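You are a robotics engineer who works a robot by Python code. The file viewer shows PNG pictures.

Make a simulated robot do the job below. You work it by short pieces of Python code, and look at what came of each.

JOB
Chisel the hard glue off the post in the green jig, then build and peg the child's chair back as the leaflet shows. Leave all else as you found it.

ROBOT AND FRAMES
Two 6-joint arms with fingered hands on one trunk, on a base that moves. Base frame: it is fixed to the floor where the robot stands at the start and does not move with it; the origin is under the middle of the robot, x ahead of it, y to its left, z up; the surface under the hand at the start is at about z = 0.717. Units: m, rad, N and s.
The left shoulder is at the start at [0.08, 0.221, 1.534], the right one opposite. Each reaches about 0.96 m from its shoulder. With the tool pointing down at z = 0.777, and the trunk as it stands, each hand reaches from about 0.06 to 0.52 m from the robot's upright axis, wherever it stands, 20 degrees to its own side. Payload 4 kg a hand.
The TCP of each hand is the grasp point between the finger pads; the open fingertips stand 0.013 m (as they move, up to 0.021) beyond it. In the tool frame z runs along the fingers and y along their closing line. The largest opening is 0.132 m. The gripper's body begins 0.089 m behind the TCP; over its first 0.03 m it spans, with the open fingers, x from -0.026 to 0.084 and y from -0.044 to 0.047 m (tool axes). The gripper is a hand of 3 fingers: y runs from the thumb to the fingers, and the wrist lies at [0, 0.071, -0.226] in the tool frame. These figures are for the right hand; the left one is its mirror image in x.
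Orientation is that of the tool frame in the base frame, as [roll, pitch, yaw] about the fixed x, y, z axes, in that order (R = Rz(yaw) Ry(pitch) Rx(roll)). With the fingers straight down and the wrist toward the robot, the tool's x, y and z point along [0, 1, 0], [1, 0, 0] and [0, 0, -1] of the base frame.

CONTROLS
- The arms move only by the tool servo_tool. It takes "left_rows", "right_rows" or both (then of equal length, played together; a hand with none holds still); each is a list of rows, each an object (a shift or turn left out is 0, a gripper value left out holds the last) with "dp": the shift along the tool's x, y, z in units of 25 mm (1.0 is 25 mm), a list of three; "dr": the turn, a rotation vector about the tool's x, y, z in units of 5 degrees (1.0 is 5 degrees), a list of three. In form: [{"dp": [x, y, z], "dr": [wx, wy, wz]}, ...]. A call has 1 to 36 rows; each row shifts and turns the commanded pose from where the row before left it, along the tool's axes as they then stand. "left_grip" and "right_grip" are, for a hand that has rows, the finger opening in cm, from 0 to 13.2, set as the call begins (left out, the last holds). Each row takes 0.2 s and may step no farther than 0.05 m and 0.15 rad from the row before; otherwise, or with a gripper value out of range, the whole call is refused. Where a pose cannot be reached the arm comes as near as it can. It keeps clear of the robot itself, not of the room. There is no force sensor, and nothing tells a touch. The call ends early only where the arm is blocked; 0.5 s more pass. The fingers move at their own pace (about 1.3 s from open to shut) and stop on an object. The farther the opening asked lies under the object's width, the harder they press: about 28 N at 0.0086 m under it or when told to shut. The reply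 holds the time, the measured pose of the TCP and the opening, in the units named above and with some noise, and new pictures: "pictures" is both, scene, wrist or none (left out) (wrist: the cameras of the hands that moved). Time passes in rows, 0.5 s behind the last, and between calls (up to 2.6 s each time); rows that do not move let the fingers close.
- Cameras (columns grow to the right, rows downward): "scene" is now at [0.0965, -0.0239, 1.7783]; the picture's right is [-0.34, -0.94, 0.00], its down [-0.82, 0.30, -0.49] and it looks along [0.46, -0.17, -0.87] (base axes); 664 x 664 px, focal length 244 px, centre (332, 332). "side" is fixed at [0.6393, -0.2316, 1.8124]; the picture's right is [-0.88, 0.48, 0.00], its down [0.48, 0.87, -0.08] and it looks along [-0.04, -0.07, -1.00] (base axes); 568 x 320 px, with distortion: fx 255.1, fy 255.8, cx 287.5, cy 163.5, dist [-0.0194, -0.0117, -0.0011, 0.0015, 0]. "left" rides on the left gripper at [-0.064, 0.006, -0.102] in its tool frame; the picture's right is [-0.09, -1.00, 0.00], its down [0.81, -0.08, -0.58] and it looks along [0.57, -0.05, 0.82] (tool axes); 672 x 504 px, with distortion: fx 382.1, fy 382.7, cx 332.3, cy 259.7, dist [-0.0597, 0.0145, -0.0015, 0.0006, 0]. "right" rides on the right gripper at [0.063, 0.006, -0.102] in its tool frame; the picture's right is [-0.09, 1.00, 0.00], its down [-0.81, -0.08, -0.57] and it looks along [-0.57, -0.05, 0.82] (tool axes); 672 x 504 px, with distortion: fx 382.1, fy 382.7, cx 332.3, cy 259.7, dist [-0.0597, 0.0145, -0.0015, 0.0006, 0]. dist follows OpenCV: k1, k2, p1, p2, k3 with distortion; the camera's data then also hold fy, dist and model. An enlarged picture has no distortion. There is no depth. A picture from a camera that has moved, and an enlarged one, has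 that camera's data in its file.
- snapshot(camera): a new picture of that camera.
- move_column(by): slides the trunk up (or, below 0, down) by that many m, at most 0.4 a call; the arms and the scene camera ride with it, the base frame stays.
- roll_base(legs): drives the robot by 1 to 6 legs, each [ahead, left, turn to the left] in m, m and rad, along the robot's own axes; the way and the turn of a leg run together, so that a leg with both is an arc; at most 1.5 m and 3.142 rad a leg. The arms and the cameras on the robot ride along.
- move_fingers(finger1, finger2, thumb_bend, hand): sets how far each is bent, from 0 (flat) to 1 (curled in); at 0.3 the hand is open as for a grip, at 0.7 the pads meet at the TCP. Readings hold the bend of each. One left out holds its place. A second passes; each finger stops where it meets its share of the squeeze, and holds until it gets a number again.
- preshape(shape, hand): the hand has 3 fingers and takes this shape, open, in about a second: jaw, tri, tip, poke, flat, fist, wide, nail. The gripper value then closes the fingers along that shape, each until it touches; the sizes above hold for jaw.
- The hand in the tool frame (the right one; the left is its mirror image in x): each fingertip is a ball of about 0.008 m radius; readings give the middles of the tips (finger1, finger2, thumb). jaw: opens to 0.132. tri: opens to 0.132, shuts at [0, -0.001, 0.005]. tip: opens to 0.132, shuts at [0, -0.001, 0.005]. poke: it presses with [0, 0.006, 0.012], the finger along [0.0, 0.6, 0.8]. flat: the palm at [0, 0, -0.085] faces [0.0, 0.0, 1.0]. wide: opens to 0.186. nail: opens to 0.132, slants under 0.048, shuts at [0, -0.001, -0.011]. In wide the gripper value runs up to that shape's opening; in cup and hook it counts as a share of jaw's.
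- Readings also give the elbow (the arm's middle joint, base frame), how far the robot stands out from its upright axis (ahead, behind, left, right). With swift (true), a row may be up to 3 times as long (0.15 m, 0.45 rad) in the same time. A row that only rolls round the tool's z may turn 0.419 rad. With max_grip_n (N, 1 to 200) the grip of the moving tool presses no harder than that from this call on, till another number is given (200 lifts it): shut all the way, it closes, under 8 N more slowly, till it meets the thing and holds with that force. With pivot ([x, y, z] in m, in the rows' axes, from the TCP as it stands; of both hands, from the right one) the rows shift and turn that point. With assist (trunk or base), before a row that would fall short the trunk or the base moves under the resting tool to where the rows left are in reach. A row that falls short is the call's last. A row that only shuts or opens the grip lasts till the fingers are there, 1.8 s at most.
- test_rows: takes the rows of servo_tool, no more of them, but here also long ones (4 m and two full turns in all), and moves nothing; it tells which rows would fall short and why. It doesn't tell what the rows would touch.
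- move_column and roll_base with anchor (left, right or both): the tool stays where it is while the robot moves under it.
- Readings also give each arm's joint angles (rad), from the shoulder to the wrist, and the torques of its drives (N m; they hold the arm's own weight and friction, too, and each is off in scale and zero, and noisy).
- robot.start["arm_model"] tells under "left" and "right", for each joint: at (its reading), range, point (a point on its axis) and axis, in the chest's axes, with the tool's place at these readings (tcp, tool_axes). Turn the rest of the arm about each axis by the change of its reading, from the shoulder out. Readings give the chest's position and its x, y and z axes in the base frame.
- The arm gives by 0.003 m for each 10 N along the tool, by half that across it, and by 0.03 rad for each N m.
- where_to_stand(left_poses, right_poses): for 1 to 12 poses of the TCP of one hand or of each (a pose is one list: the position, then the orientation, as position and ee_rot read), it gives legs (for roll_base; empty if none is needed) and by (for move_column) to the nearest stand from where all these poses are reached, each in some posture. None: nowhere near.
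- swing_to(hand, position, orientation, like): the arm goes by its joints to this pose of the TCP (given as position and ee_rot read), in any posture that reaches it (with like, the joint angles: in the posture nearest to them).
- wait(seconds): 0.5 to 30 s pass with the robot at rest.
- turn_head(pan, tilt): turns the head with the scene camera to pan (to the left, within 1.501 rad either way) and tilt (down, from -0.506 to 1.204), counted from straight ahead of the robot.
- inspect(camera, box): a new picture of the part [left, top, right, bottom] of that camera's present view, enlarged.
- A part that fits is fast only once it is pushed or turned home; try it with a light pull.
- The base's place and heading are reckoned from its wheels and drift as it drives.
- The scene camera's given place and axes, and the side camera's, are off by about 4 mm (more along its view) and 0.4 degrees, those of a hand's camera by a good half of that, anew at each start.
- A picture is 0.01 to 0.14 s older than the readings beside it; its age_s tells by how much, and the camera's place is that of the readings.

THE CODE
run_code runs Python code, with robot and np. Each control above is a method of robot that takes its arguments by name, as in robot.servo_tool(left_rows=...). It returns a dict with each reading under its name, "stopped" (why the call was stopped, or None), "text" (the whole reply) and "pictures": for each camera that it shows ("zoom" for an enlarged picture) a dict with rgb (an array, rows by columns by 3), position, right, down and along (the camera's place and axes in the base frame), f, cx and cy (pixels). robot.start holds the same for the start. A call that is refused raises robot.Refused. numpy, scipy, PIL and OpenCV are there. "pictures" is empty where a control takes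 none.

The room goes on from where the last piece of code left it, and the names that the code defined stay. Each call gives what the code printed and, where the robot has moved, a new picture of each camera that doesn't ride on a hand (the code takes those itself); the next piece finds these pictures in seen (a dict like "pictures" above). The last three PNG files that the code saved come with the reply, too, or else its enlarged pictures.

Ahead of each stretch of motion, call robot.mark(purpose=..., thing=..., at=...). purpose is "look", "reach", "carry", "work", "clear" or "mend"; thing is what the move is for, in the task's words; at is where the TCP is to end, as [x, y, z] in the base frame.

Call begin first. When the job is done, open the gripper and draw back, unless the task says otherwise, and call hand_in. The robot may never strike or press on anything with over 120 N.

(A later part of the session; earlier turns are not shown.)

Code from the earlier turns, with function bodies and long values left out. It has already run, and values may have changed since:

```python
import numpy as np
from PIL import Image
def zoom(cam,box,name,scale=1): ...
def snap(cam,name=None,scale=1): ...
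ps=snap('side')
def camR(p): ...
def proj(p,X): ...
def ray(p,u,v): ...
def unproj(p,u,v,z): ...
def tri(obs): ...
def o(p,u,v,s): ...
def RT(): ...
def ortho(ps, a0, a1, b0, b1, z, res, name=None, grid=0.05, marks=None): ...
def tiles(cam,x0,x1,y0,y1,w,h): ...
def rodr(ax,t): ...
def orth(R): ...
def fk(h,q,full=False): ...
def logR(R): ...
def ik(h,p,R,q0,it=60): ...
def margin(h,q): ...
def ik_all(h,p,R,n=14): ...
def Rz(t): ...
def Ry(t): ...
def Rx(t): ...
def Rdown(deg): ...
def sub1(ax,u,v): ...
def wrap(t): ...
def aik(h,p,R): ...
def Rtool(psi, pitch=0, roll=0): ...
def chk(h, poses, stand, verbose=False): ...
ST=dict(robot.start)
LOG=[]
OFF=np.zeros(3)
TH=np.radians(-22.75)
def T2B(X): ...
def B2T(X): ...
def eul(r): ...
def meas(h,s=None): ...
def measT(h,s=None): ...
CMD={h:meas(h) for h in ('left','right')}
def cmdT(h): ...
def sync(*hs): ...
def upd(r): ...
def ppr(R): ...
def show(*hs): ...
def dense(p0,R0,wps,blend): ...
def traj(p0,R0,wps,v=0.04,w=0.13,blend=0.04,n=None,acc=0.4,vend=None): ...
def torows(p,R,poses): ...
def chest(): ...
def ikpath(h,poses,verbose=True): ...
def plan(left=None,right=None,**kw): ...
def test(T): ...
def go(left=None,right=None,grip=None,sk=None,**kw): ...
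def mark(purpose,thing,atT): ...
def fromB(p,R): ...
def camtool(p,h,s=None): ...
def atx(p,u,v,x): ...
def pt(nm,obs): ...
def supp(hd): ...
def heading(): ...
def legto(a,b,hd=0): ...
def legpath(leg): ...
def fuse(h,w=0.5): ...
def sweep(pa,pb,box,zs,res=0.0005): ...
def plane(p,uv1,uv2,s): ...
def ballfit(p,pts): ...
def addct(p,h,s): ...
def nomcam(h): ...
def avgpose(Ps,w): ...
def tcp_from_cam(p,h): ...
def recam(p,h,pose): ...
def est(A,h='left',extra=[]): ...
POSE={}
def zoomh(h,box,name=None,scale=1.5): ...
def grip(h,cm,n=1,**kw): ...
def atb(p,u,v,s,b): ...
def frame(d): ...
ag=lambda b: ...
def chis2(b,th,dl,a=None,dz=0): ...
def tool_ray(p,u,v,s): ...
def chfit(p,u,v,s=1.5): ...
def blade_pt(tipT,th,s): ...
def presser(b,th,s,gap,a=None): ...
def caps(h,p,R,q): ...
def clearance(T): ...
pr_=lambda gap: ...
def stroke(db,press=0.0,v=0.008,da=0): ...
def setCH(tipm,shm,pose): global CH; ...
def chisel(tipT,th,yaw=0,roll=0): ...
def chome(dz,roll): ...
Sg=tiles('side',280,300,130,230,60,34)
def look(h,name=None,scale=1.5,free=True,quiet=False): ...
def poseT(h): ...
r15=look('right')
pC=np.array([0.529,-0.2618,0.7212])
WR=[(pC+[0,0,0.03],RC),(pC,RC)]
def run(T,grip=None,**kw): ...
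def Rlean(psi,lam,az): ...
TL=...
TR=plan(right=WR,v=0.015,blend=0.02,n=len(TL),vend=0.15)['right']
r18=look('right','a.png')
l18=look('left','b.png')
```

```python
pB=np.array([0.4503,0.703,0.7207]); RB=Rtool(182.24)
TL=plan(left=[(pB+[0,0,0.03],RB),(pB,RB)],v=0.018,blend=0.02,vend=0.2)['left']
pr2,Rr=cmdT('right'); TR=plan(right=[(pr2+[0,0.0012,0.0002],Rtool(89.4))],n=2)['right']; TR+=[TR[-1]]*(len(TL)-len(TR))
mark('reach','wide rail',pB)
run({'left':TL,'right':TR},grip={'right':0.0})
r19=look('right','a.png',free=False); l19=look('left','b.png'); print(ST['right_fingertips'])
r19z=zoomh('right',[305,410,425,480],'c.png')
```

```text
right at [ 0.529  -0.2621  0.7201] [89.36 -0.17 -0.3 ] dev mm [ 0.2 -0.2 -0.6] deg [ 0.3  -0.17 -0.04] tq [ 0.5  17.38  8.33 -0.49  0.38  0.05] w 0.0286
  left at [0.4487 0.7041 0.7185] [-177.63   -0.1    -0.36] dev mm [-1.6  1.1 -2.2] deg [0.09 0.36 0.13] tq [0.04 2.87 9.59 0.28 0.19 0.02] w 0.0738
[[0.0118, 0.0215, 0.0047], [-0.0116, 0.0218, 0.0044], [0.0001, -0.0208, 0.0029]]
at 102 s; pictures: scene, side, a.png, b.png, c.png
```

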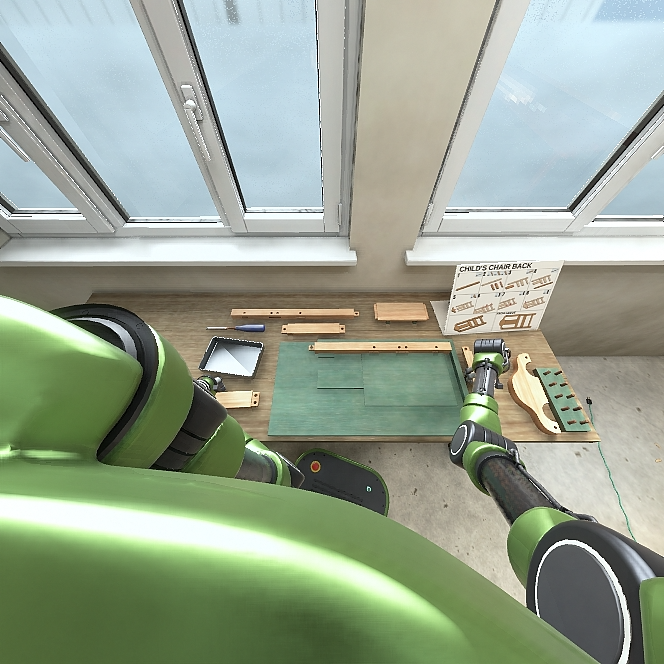

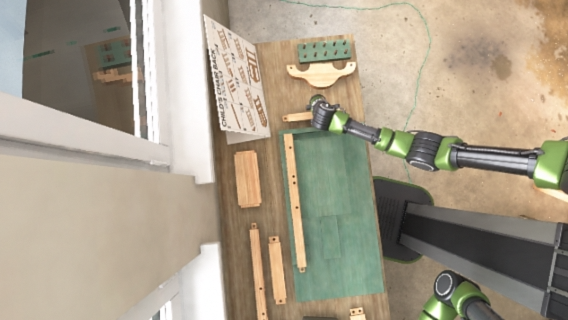

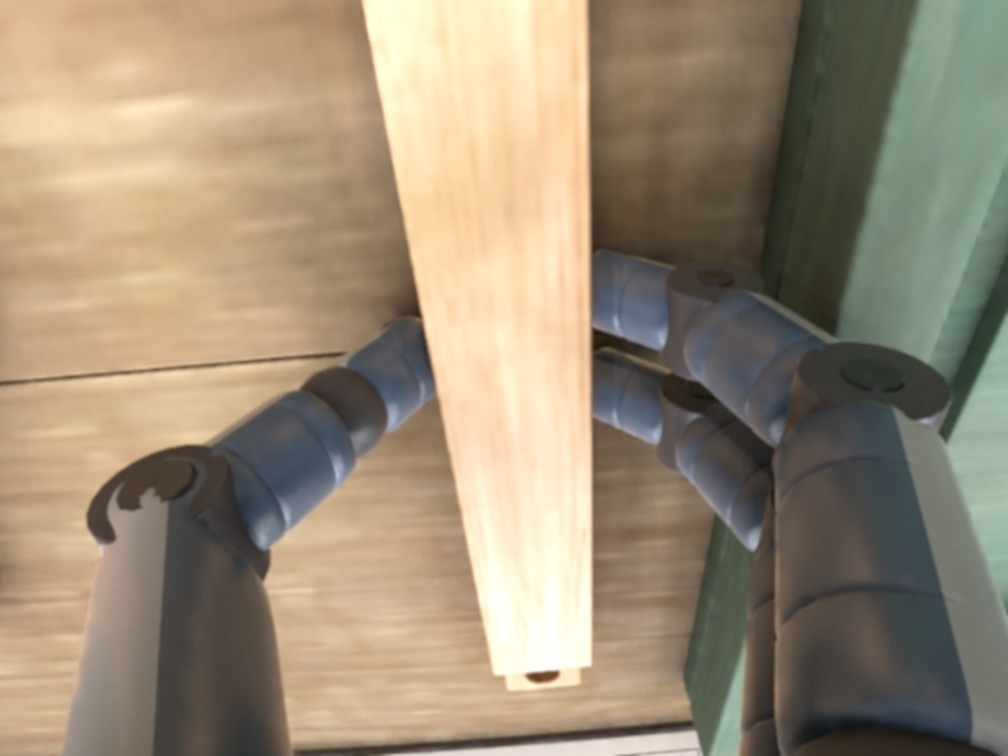

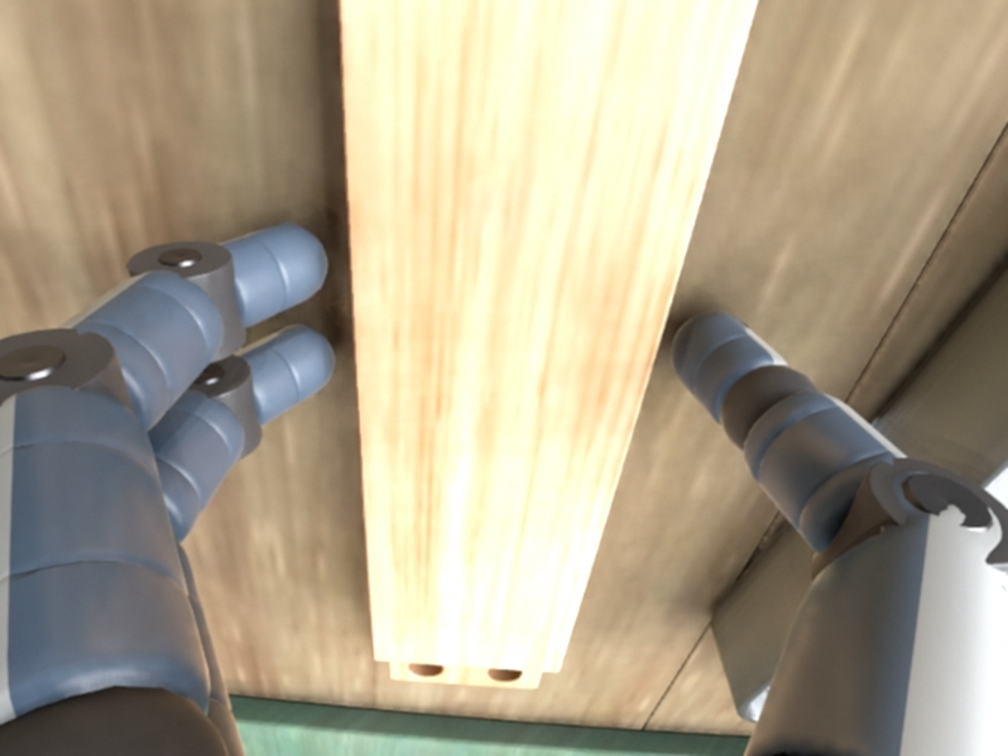

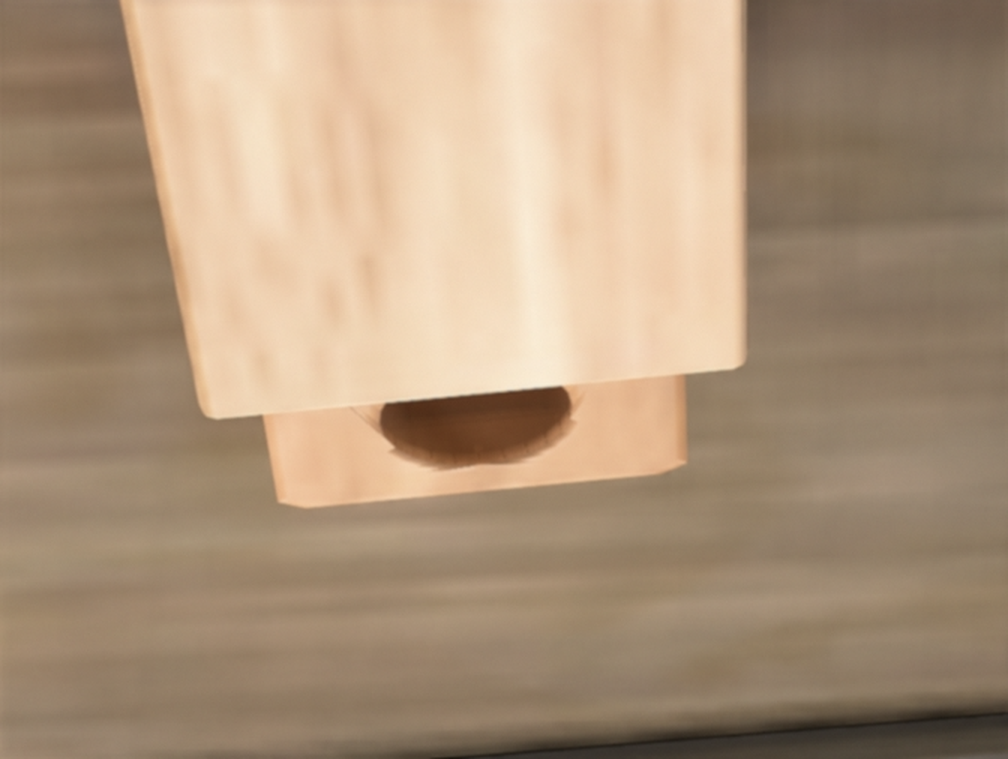

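```python
def inhand(h,pO,RO):
    pT,RTt=poseT(h); return RTt.T@(np.array(pO)-pT),RTt.T@RO
def place(IH,pO,RO):
    R=RO@IH[1].T; return np.array(pO)-R@IH[0],R
d2r=np.radians
print('C',[B2T(unproj(*o(r19,u,v,1.5),0.726)) for u,v in ((363,2),(587,2),(492,674),(591,666))])
IC=inhand('right',[0.6413,-0.2627,0.7264],Rz(d2r(-0.55))@Rx(d2r(-2.2)))
YP=-0.29
face=lambda b:0.6385+0.005*b
preC=place(IC,[face(-0.128)-0.034,-0.128,0.7435+0.003],Rz(d2r(YP)))
pr2,Rr=cmdT('right')
WR=[(pr2+[-0.004,0,0.056],Rr),(preC[0]+[0,0,0.035],preC[1]),preC]
TR=plan(right=WR,v=0.03,blend=0.03,vend=0.2)['right']
pl_,Rl=cmdT('left'); TL=plan(left=[(pl_+[0.001,0,0.001],Rl)],n=2)['left']; TL+=[TL[-1]]*(len(TR)-len(TL))
mark('carry','narrow rail',preC[0])
run({'left':TL,'right':TR},grip={'left':0.0})
r20=look('right','a.png'); r20z=zoomh('right',[290,400,450,504],'b.png'); l20=look('left','c.png',free=False)
```

```text
C [array([ 0.4639, -0.276 ,  0.726 ]), array([ 0.4673, -0.2448,  0.726 ]), array([ 0.6431, -0.2779,  0.726 ]), array([ 0.642 , -0.2462,  0.726 ])]
  right at [ 0.4916 -0.1267  0.7403] [89.7  -0.06 -2.38] dev mm [0.1 0.9 0.1] deg [-0.12  0.1   0.09] tq [ 1.1  12.22  8.36 -0.4   0.36 -0.03] w 0.0286
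  left at [0.4486 0.7029 0.7202] [-177.65   -0.11   -0.32] dev mm [-1.4 -1.   0.3] deg [0.03 0.03 0.01] tq [-0.14  2.88 10.34  0.46  0.3   0.08] w 0.0544
at 105 s; pictures: scene, side, a.png, b.png, c.png
```

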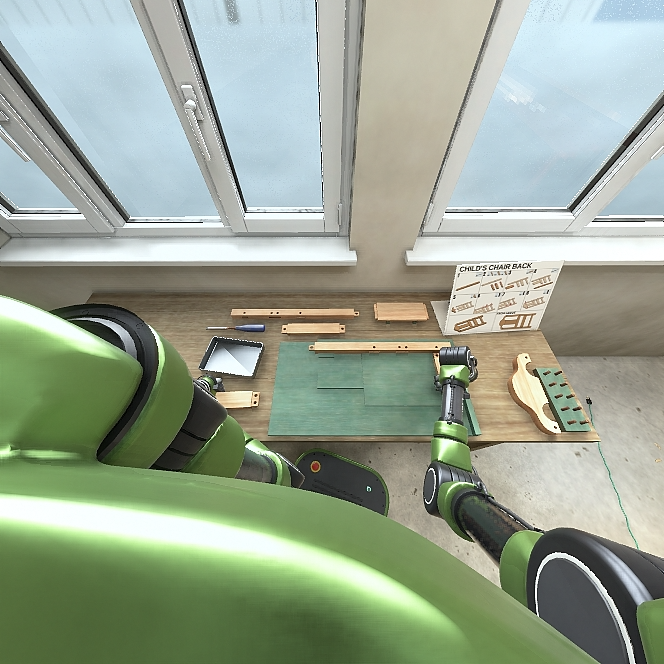

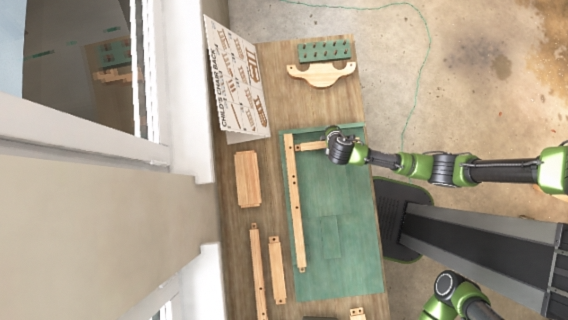

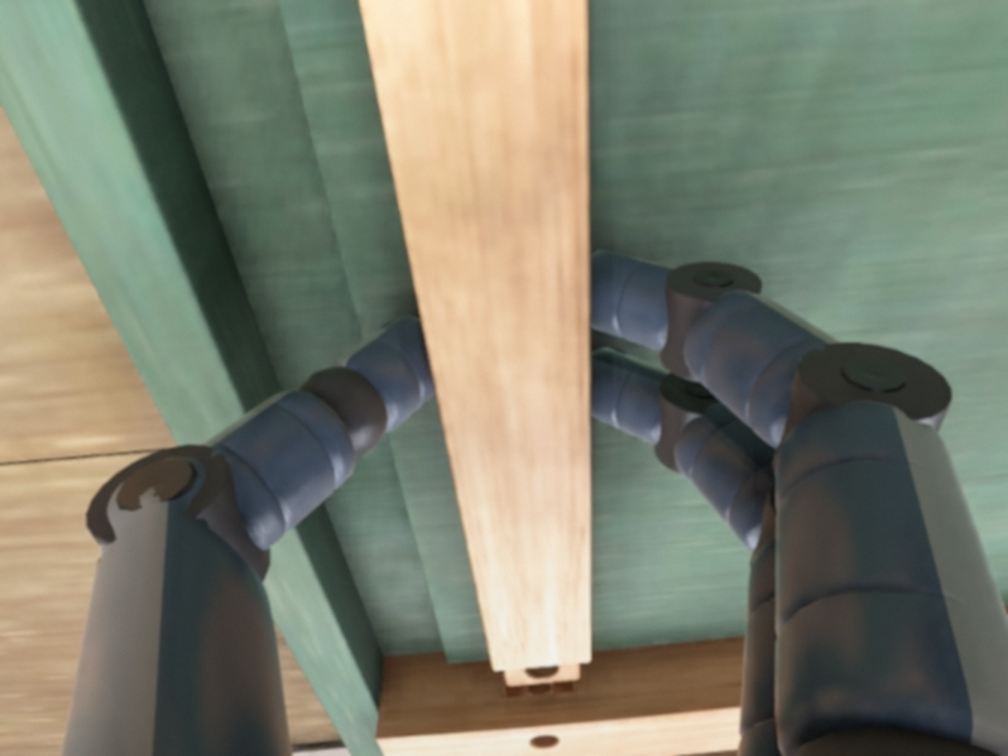

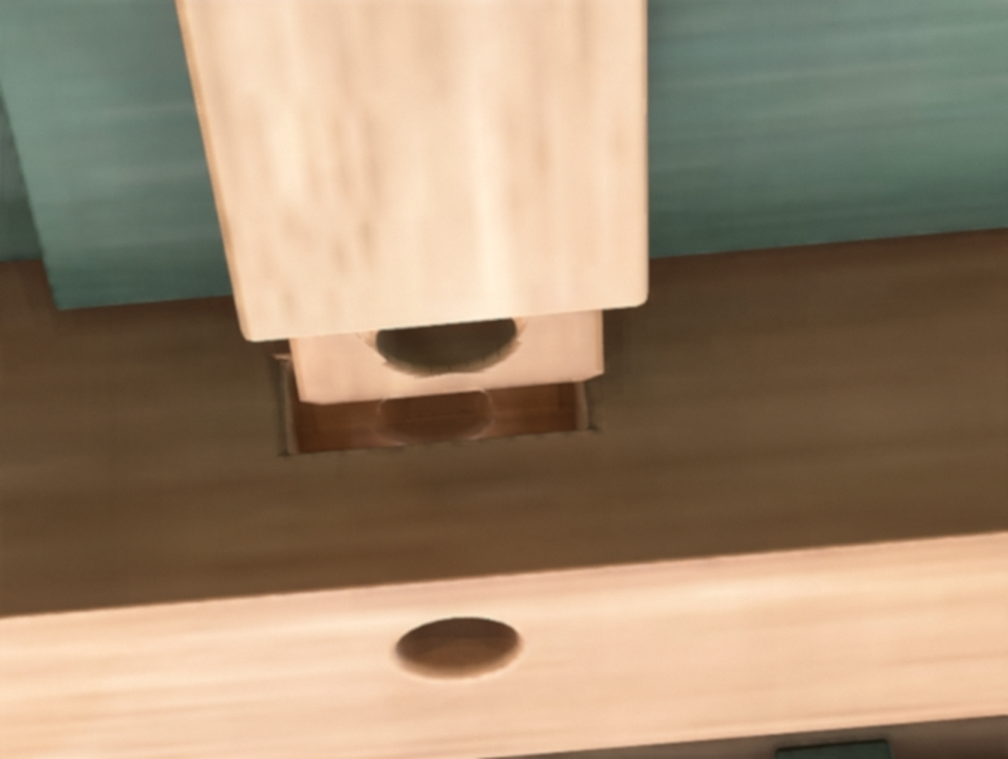

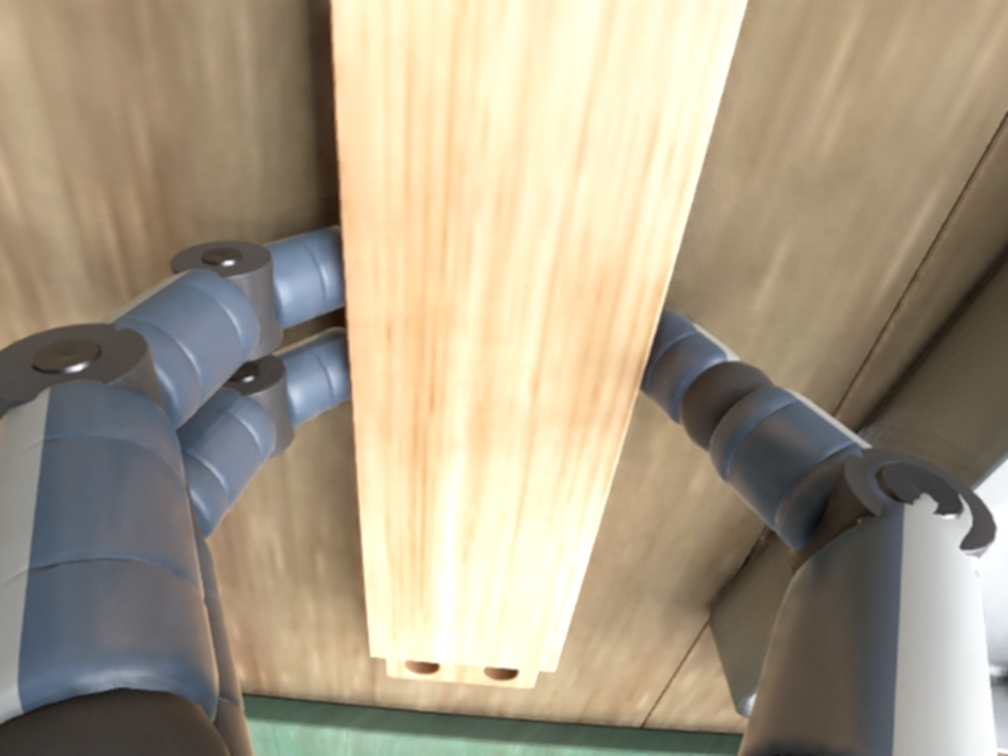

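```python
def ata(p,u,v,s,a):
    d=RT().T@ray(*o(p,u,v,s)); c=B2T(p['position']); return c+d*(a-c[0])/d[0]
def atz(p,u,v,s,z): return B2T(unproj(*o(p,u,v,s),z))
print('top edge',atz(r20z,2,617,1.5,0.7485),atz(r20z,1005,533,1.5,0.7485),'hole',atz(r20z,458,647,1.5,0.7485))
af=atz(r20z,450,579,1.5,0.7485)[0]
for nm,u,v in (('m low L',272,353),('m up L',280,456),('m up R',600,432),('pad',58,309),('pad R',1005,229),('plate',2,262)): print(nm,ata(r20z,u,v,1.5,af))
pO=poseT('right')[0]+poseT('right')[1]@IC[0]; print('model shoulder',pO)
print('sh',ata(r20z,243,340,1.5,pO[0]),ata(r20z,647,304,1.5,pO[0]))
print('tenon',ata(r20z,300,402,1.5,pO[0]+0.0235),ata(r20z,604,376,1.5,pO[0]+0.0235))
sdz=zoom('side',[272,128,332,162],'a.png',2)
ortho(sdz,0.56,0.69,-0.19,-0.07,0.743,0.00015,'b.png',grid=0.01);
```

```text
top edge [ 0.6385 -0.1663  0.7485] [ 0.6401 -0.0812  0.7485] hole [ 0.6519 -0.1282  0.7485]
m low L [ 0.6391 -0.1424  0.7277]
m up L [ 0.6391 -0.1421  0.737 ]
m up R [ 0.6391 -0.1137  0.7376]
pad [ 0.6391 -0.1624  0.7216]
pad R [ 0.6391 -0.0735  0.7226]
plate [ 0.6391 -0.168   0.7164]
model shoulder [ 0.604  -0.1273  0.7464]
sh [ 0.604  -0.1419  0.7455] [ 0.604  -0.1108  0.7457]
tenon [ 0.6275 -0.1393  0.7385] [ 0.6275 -0.1133  0.7387]
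at 105 s; pictures: a.png, b.png
```

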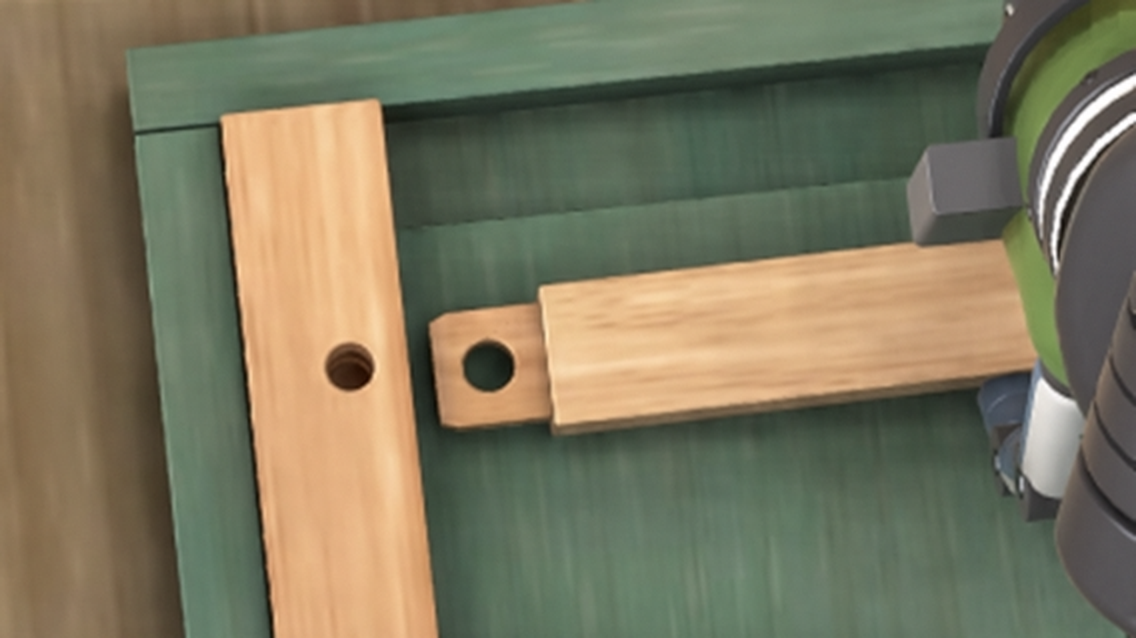

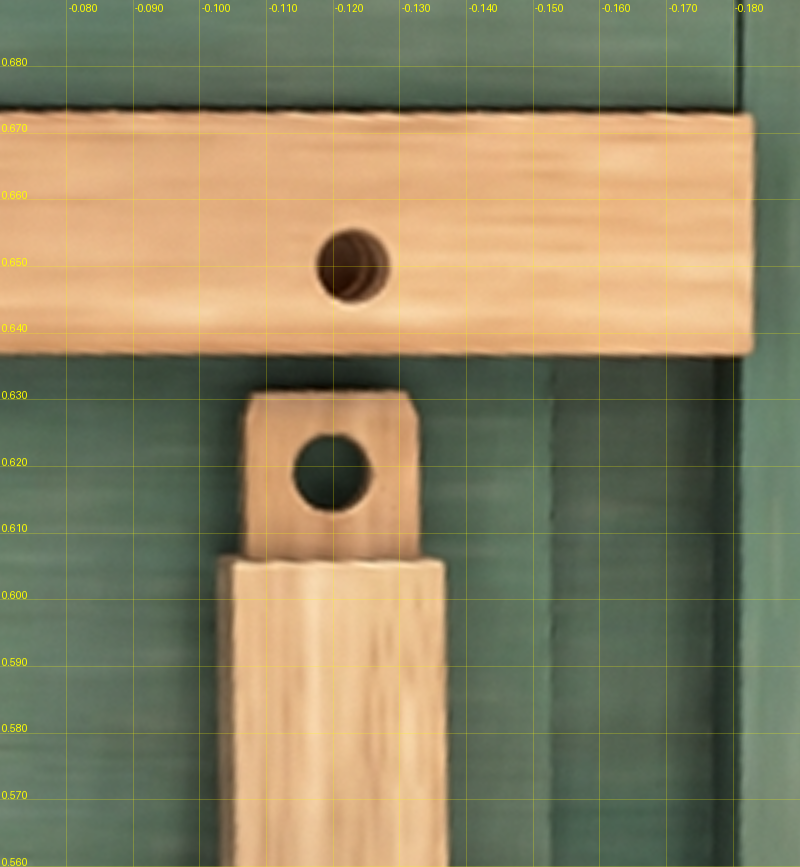

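```python
from scipy.ndimage import map_coordinates,gaussian_filter1d
def sample(p,X):
    uv=proj(p,T2B(X)); return np.stack([map_coordinates(p['rgb'][...,c].astype(float),[uv[...,1],uv[...,0]],order=1,mode='nearest') for c in range(3)],-1)
def edge(p,A,B,z,w=0.003,sg=0,n=40,ch=(1,0,0),sm=3):
    # returns the fitted ends of the line; sg: +1 brighter to the left of A->B
    A=np.array(A,float);B=np.array(B,float); d=(B-A)/np.linalg.norm(B-A); nn=np.array([-d[1],d[0]])
    t=np.linspace(0,1,n); s=np.arange(-w,w,0.0001)
    P=A+t[:,None,None]*(B-A)+s[None,:,None]*nn; X=np.concatenate([P,np.full(P.shape[:2]+(1,),z)],-1)
    I=sample(p,X)@np.array(ch,float); g=gaussian_filter1d(I,sm,axis=1,order=1); g=np.abs(g) if sg==0 else g*sg
    off=s[g.argmax(1)]; m=np.ones(n,bool)
    for k in range(4):
        c=np.polyfit(t[m],off[m],1); e=off-np.polyval(c,t); m=np.abs(e)<max(0.00025,2*np.median(np.abs(e[m])))
    A2=A+nn*c[1]; B2=B+nn*(c[0]+c[1]); ang=np.degrees(np.arctan2(*(B2-A2)[::-1]))
    return np.round(A2,4),np.round(B2,4),round(float(ang),2),int(m.sum())
def hole(p,c,z,r=0.0055,w=0.0025):
    c=np.array(c[:2],float)
    for it in range(3):
        th=np.linspace(0,2*np.pi,48,endpoint=False); s=np.arange(r-w,r+w,0.0001); D=np.stack([np.cos(th),np.sin(th)],1)
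        P=c+D[:,None]*s[None,:,None]; I=sample(p,np.concatenate([P,np.full(P.shape[:2]+(1,),z)],-1))[...,0]
        rr=s[gaussian_filter1d(I,2.5,axis=1,order=1).argmax(1)]; m=np.ones(48,bool); A=np.c_[D,np.ones(48)]
        for k in range(4):
            x=np.linalg.lstsq(A[m],rr[m],rcond=None)[0]; e=rr-A@x; m=np.abs(e)<max(0.0002,2.5*np.median(np.abs(e[m])))
        c=c+x[:2]
    return np.round(c,5),round(float(x[2]),5),int(m.sum())
print(edge(sdz,(0.535,-0.1365),(0.60,-0.1365),0.7435,sg=1),edge(sdz,(0.535,-0.103),(0.60,-0.103),0.724,sg=-1))
print(edge(sdz,(0.637,-0.175),(0.637,-0.06),0.7485,sg=-1),edge(sdz,(0.673,-0.175),(0.673,-0.06),0.7485,sg=1))
print(hole(sdz,(0.65,-0.122),0.7485),hole(sdz,(0.619,-0.1205),0.7365,r=0.006))
print(edge(r20,(0.44,-0.1425),(0.60,-0.1425),0.7445,sg=1),edge(r20,(0.44,-0.1115),(0.60,-0.1115),0.7445,sg=-1))
print(edge(r20,(0.44,-0.162),(0.63,-0.162),0.722,sg=0,ch=(0,1,0)))
```

```text
(array([ 0.535 , -0.1374]), array([ 0.6   , -0.1366]), 0.65, 40) (array([ 0.535 , -0.1056]), array([ 0.6  , -0.105]), 0.47, 40)
(array([ 0.637, -0.175]), array([ 0.6372, -0.06  ]), 89.89, 40) (array([ 0.673, -0.175]), array([ 0.6733, -0.06  ]), 89.87, 39)
(array([ 0.6502, -0.1222]), 0.00544, 48) (array([ 0.6187, -0.1208]), 0.00589, 48)
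(array([ 0.44  , -0.1423]), array([ 0.6   , -0.1422]), 0.04, 40) (array([ 0.44  , -0.1102]), array([ 0.6   , -0.1106]), -0.15, 40)
(array([ 0.44, -0.16]), array([ 0.63  , -0.1623]), -0.67, 30)
at 105 s; pictures: none, as the robot has not moved
```

```python
hs=[hole(Sg[i],c,0.7485) for c in [(0.6505,0.128),(0.6505,0.0267),(0.6505,-0.0003),(0.6502,-0.1222)] for i in range(len(Sg)) if (np.abs(proj(Sg[i],T2B([*c,0.7485]))-[284,160])<[240,120]).all()]
for h_ in hs: print(h_)
hA=np.array([*hs[0][0],0]); hD=np.array([*hs[-1][0],0]); HB1=-0.128+np.linalg.norm(hA-hD); print(HB1)
yawS=np.arctan2((hA-hD)[1],(hA-hD)[0])-np.pi/2
# side camera, base frame -> canonical table frame
RS=Rz(-yawS)@RT().T; tS=np.array([0.6515,-0.128,0])-RS@T2B(hD)
def reframe(pT_now,pT_canon,yaw_deg):
    global TH,OFF
    pb=T2B(pT_now); TH+=np.radians(yaw_deg); OFF=pb-RT()@np.array(pT_canon); OFF[2]=0
def sidefix(p):
    q=dict(p); q['position']=T2B(RS@p['position']+tS)
    for k in('right','down','along'): q[k]=RT()@RS@p[k]
    return q
def side(box,name=None,scale=2):
    p=robot.inspect(camera='side',box=[int(x) for x in box])['pictures']['zoom']
    if name: Image.fromarray(p['rgb']).resize((int(p['rgb'].shape[1]*scale),int(p['rgb'].shape[0]*scale)),Image.LANCZOS).save(name)
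    return sidefix(p)
def sideat(a,b,z=0.74,w=90,name=None):
    u,v=proj(sidefix(ps),T2B([a,b,z])); h_=w*320/568; u=min(max(u,w/2),568-w/2); v=min(max(v,h_/2),320-h_/2)
    return side([u-w/2,v-h_/2,u+w/2,v+h_/2],name)
reframe([0.6514,-0.1283,0],[0.6515,-0.128,0],-0.4)
sdz=sidefix(sdz); print(hole(sdz,(0.6515,-0.128),0.7485),hole(sdz,(0.62,-0.1265),0.7365,r=0.006),edge(sdz,(0.535,-0.143),(0.60,-0.1425),0.7435,sg=1),edge(sdz,(0.638,-0.18),(0.638,-0.07),0.7485,sg=-1))
def moved(h,d=(0,0,0),yaw=0,about=None,R=None):
    p,Rt=cmdT(h); Rr=Rz(np.radians(yaw)) if R is None else R; c=p if about is None else np.array(about)
    return c+Rr@(p-c)+np.array(d),Rr@Rt
a1=moved('right',[0.001,-0.0016,-0.0018],-0.66,[0.62,-0.1265,0.735])
mark('work','narrow rail',a1[0]+[0.033,0,0])
go(right=[a1,(a1[0]+[0.020,0,0],a1[1])],v=0.005,blend=0.002)
r21=look('right',free=False); r21z=zoomh('right',[290,400,450,504],'a.png'); s21=sideat(0.62,-0.128,name='b.png')
```

```text
(array([0.6507, 0.1283]), 0.00545, 48)
(array([0.6505, 0.0268]), 0.00538, 48)
(array([ 0.6505, -0.0003]), 0.00542, 48)
(array([ 0.6502, -0.122 ]), 0.00546, 48)
0.1223105195552116
(array([ 0.6515, -0.1282]), 0.00544, 48) (array([ 0.62  , -0.1268]), 0.00589, 48) (array([ 0.535 , -0.1436]), array([ 0.6   , -0.1428]), 0.74, 40) (array([ 0.6384, -0.18  ]), array([ 0.6384, -0.07  ]), 90.0, 40)
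  right at [ 0.513  -0.1281  0.7398] [89.5  -0.05 -2.4 ] dev mm [ 0.3 -0.   1.3] deg [-0.02  0.05  0.09] tq [ 0.41 13.8   8.22 -0.43  0.21  0.04] w 0.0286
at 106 s; pictures: scene, side, a.png, b.png
```

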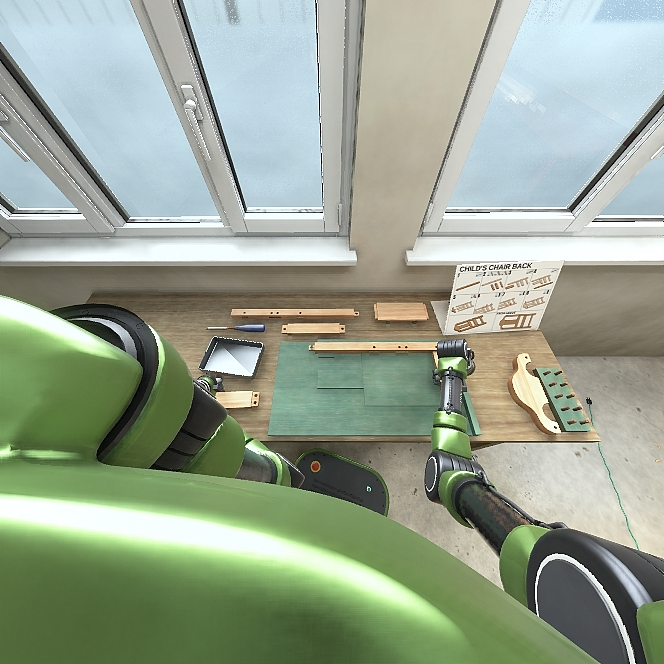

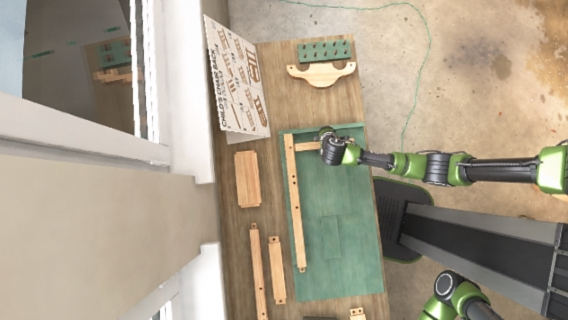

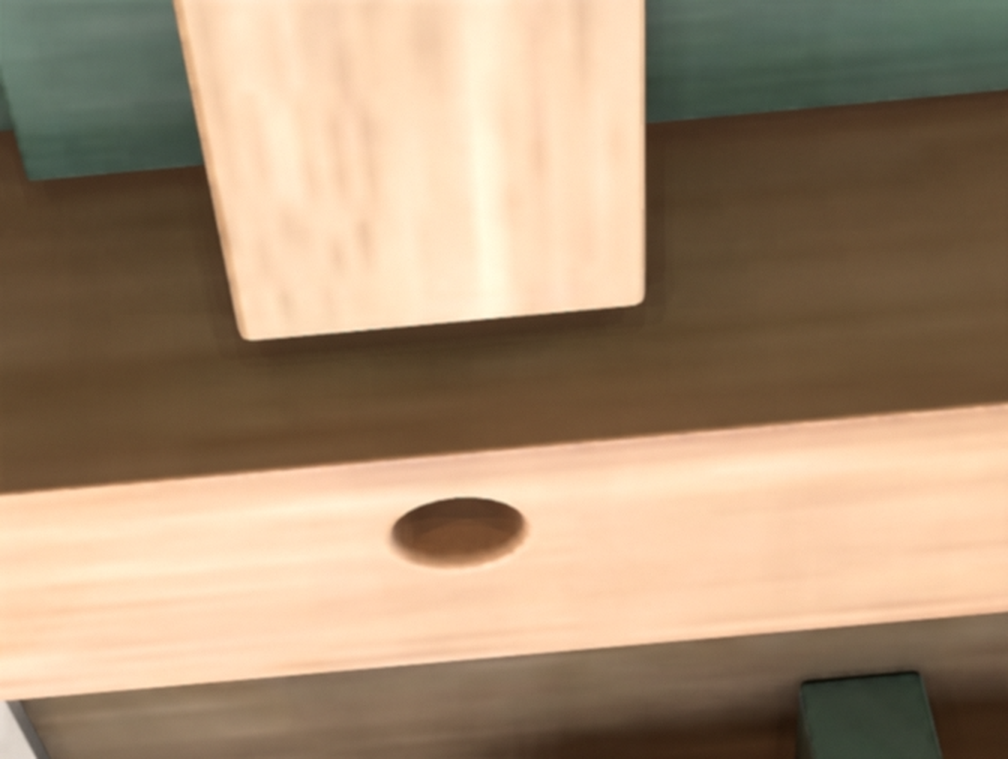

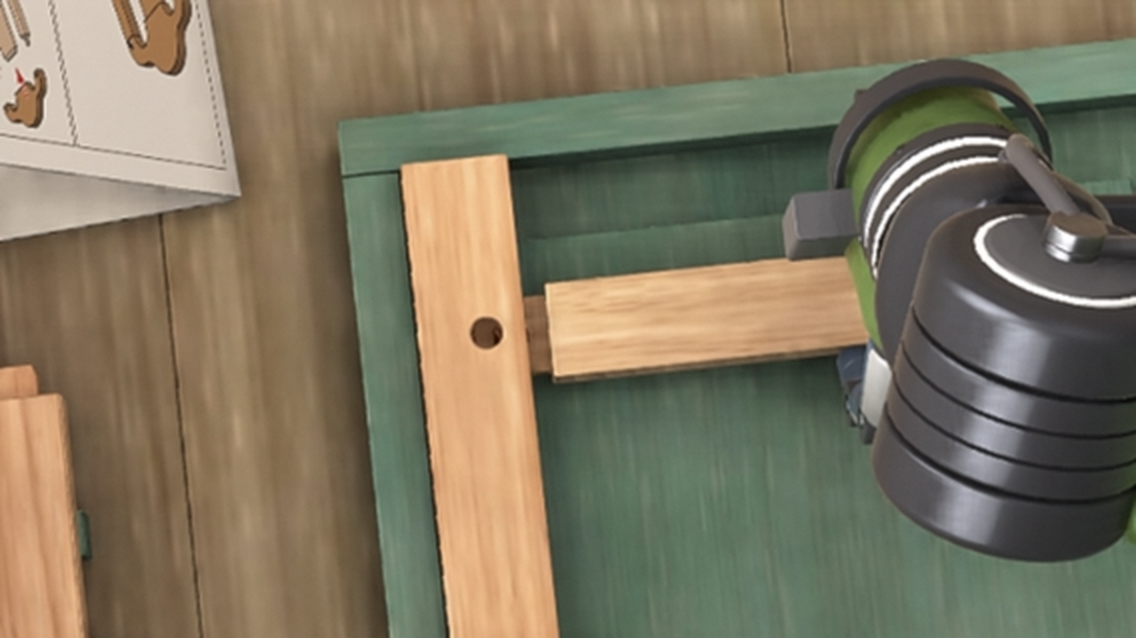

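```python
print(edge(s21,(0.63,-0.141),(0.63,-0.115),0.7435,sg=1),edge(s21,(0.6385,-0.18),(0.6385,-0.07),0.7485,sg=-1))
go(right=[moved('right',[0.015,0,0.0004])],v=0.004)
r22=look('right',free=False); r22z=zoomh('right',[290,400,450,504],'a.png'); s22=sideat(0.62,-0.128,w=60); print(ST['right_fingertips'])
ortho(s22,0.59,0.69,-0.19,-0.07,0.746,0.00012,'b.png',grid=0.01);
```

```text
(array([ 0.6301, -0.141 ]), array([ 0.6303, -0.115 ]), 89.6, 40) (array([ 0.6383, -0.18  ]), array([ 0.6383, -0.07  ]), 90.0, 40)
  right at [ 0.5232 -0.1276  0.7374] [89.56  0.31 -2.47] dev mm [-4.4  0.4 -1.4] deg [0.05 0.41 0.16] tq [-1.6  20.41 10.73  0.09  2.48  1.03] w 0.0286
[[0.0118, 0.0215, 0.0047], [-0.0116, 0.0218, 0.0044], [0.0001, -0.0208, 0.0029]]
at 108 s; pictures: scene, side, a.png, b.png
```

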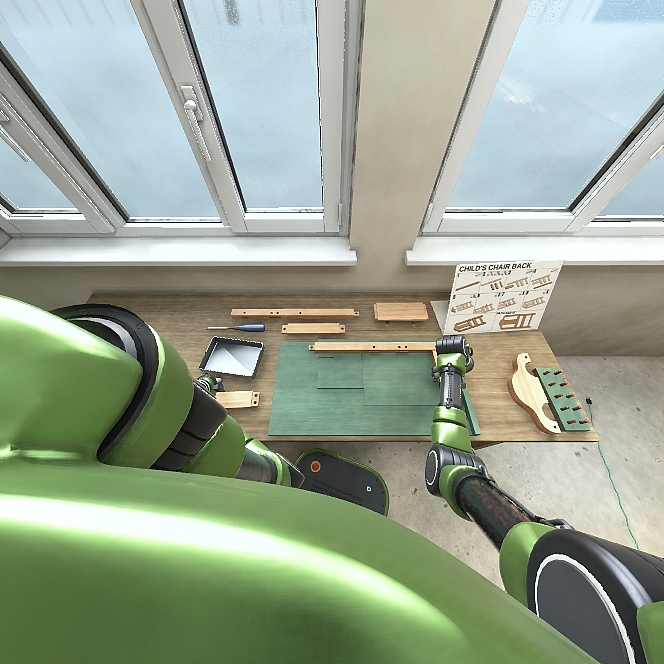

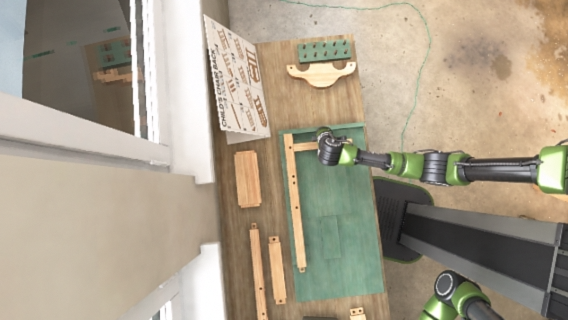

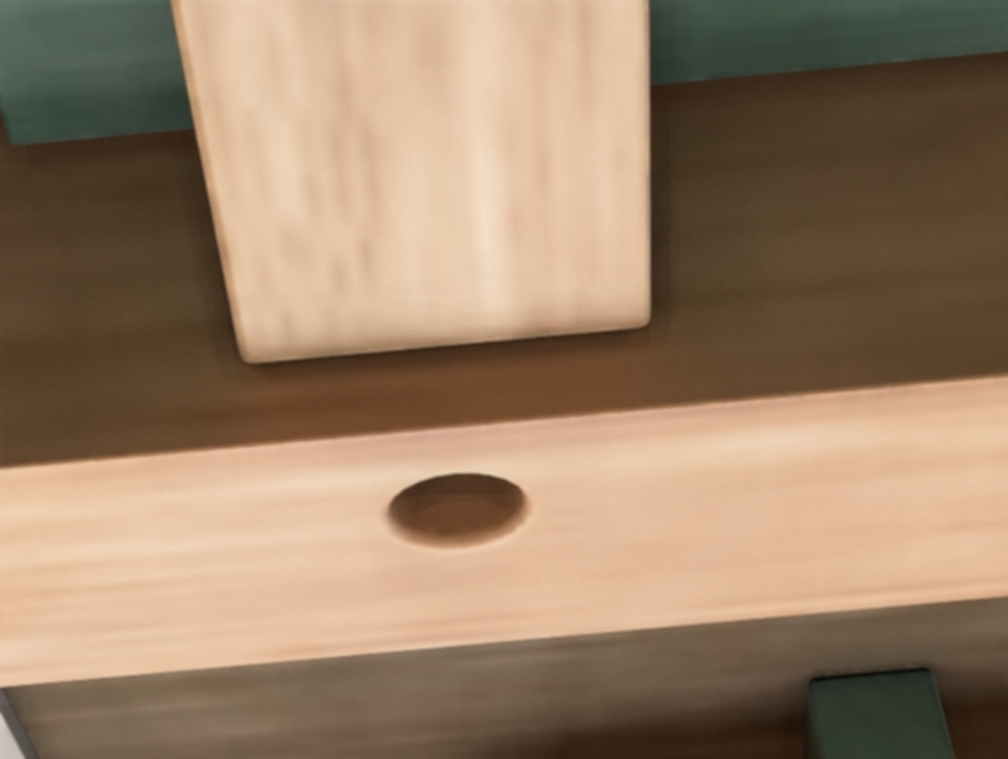

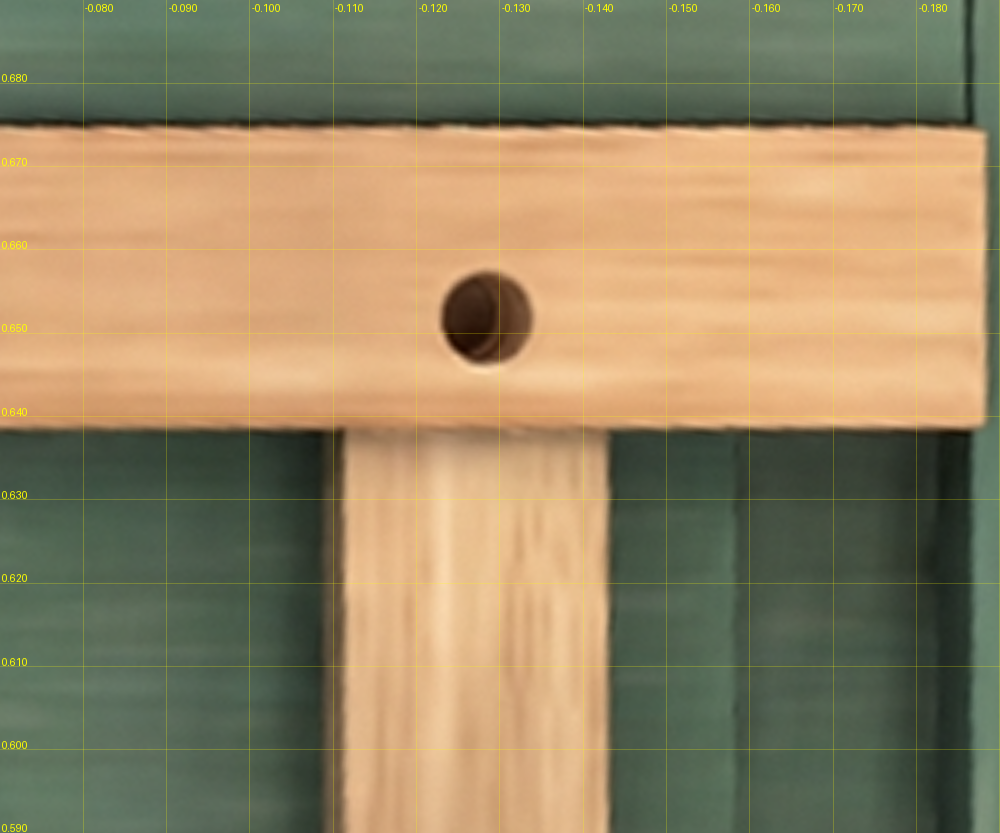

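```python
go(right=[moved('right',[-0.008,0,0.0])],v=0.004)
r23=look('right',free=False); r23z=zoomh('right',[290,400,450,504],'a.png'); s23=sideat(0.62,-0.128,w=60)
ortho(s23,0.61,0.68,-0.19,-0.07,0.746,0.00012,'b.png',grid=0.01);
```

```text
right at [ 0.5197 -0.1285  0.7387] [89.68 -0.03 -2.42] dev mm [ 0.  -0.5 -0.2] deg [-0.    0.08  0.27] tq [ 0.6  13.2   8.57 -0.46  0.28  0.  ] w 0.0285
at 109 s; pictures: scene, side, a.png, b.png
```

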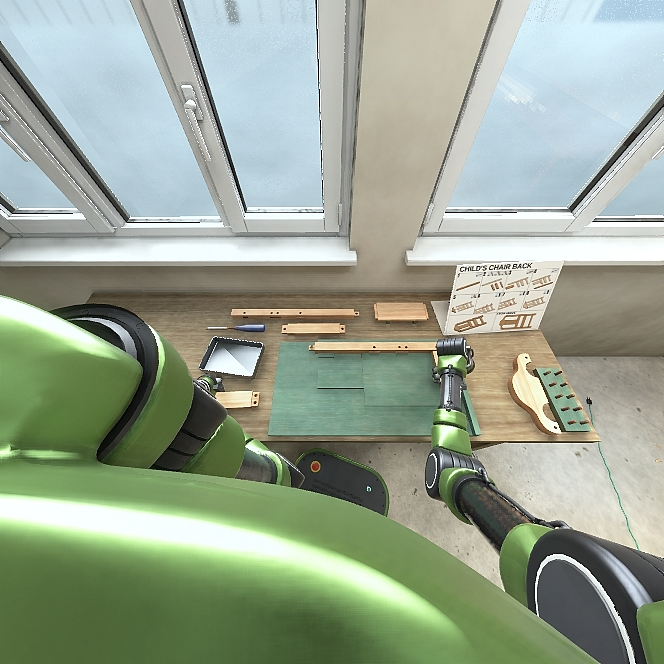

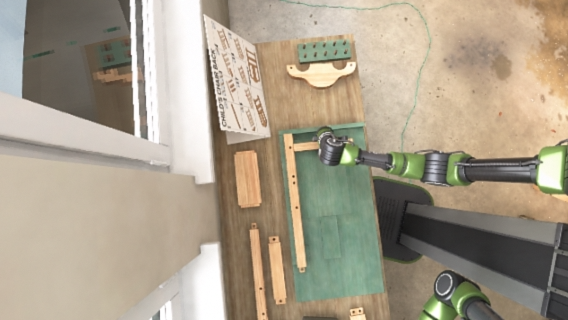

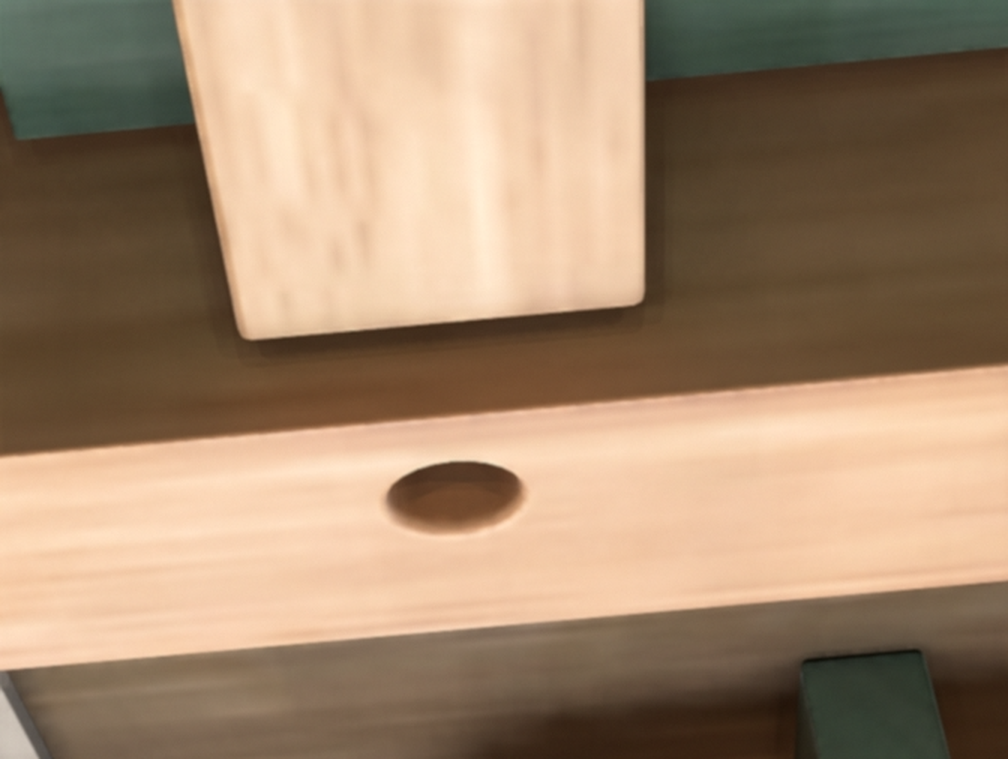

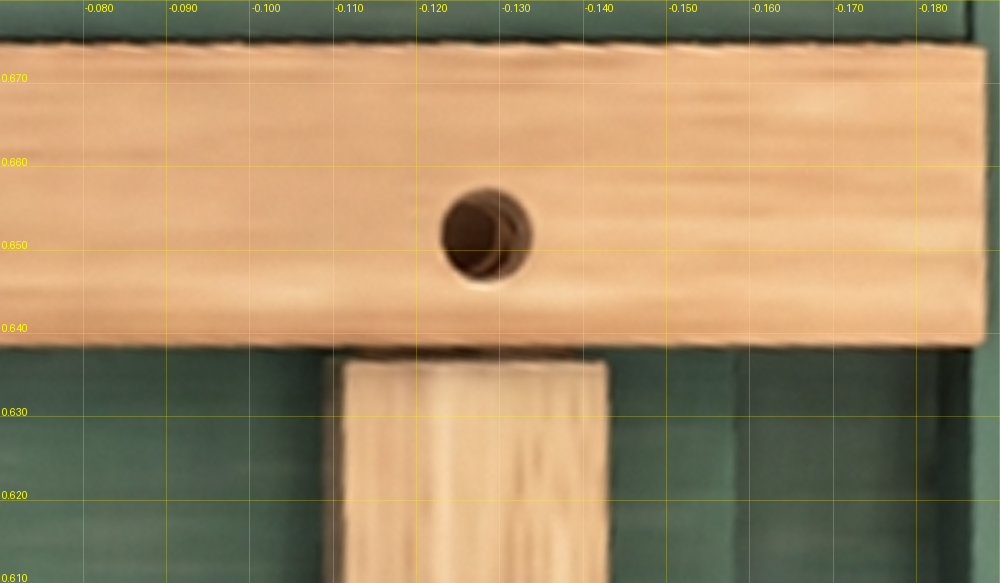

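```python
go(right=[moved('right',[0.016,0,0.001])],v=0.005)
r24=look('right',free=False); r24z=zoomh('right',[290,400,450,504],'a.png'); s24=sideat(0.62,-0.128,w=60); print(ST['right_fingertips'])
A=ortho(s24,0.62,0.68,-0.19,-0.07,0.746,0.00012,grid=0)
Image.fromarray(A).save('b.png')
```

```text
right at [ 0.5257 -0.1278  0.7375] [89.54  0.9  -2.59] dev mm [-10.    0.2  -2.3] deg [0.18 1.   0.13] tq [-3.44 27.76 13.85  0.87  5.32  2.24] w 0.0286
[[0.0118, 0.0215, 0.0047], [-0.0116, 0.0218, 0.0044], [0.0001, -0.0208, 0.0029]]
at 110 s; pictures: scene, side, a.png, b.png
```

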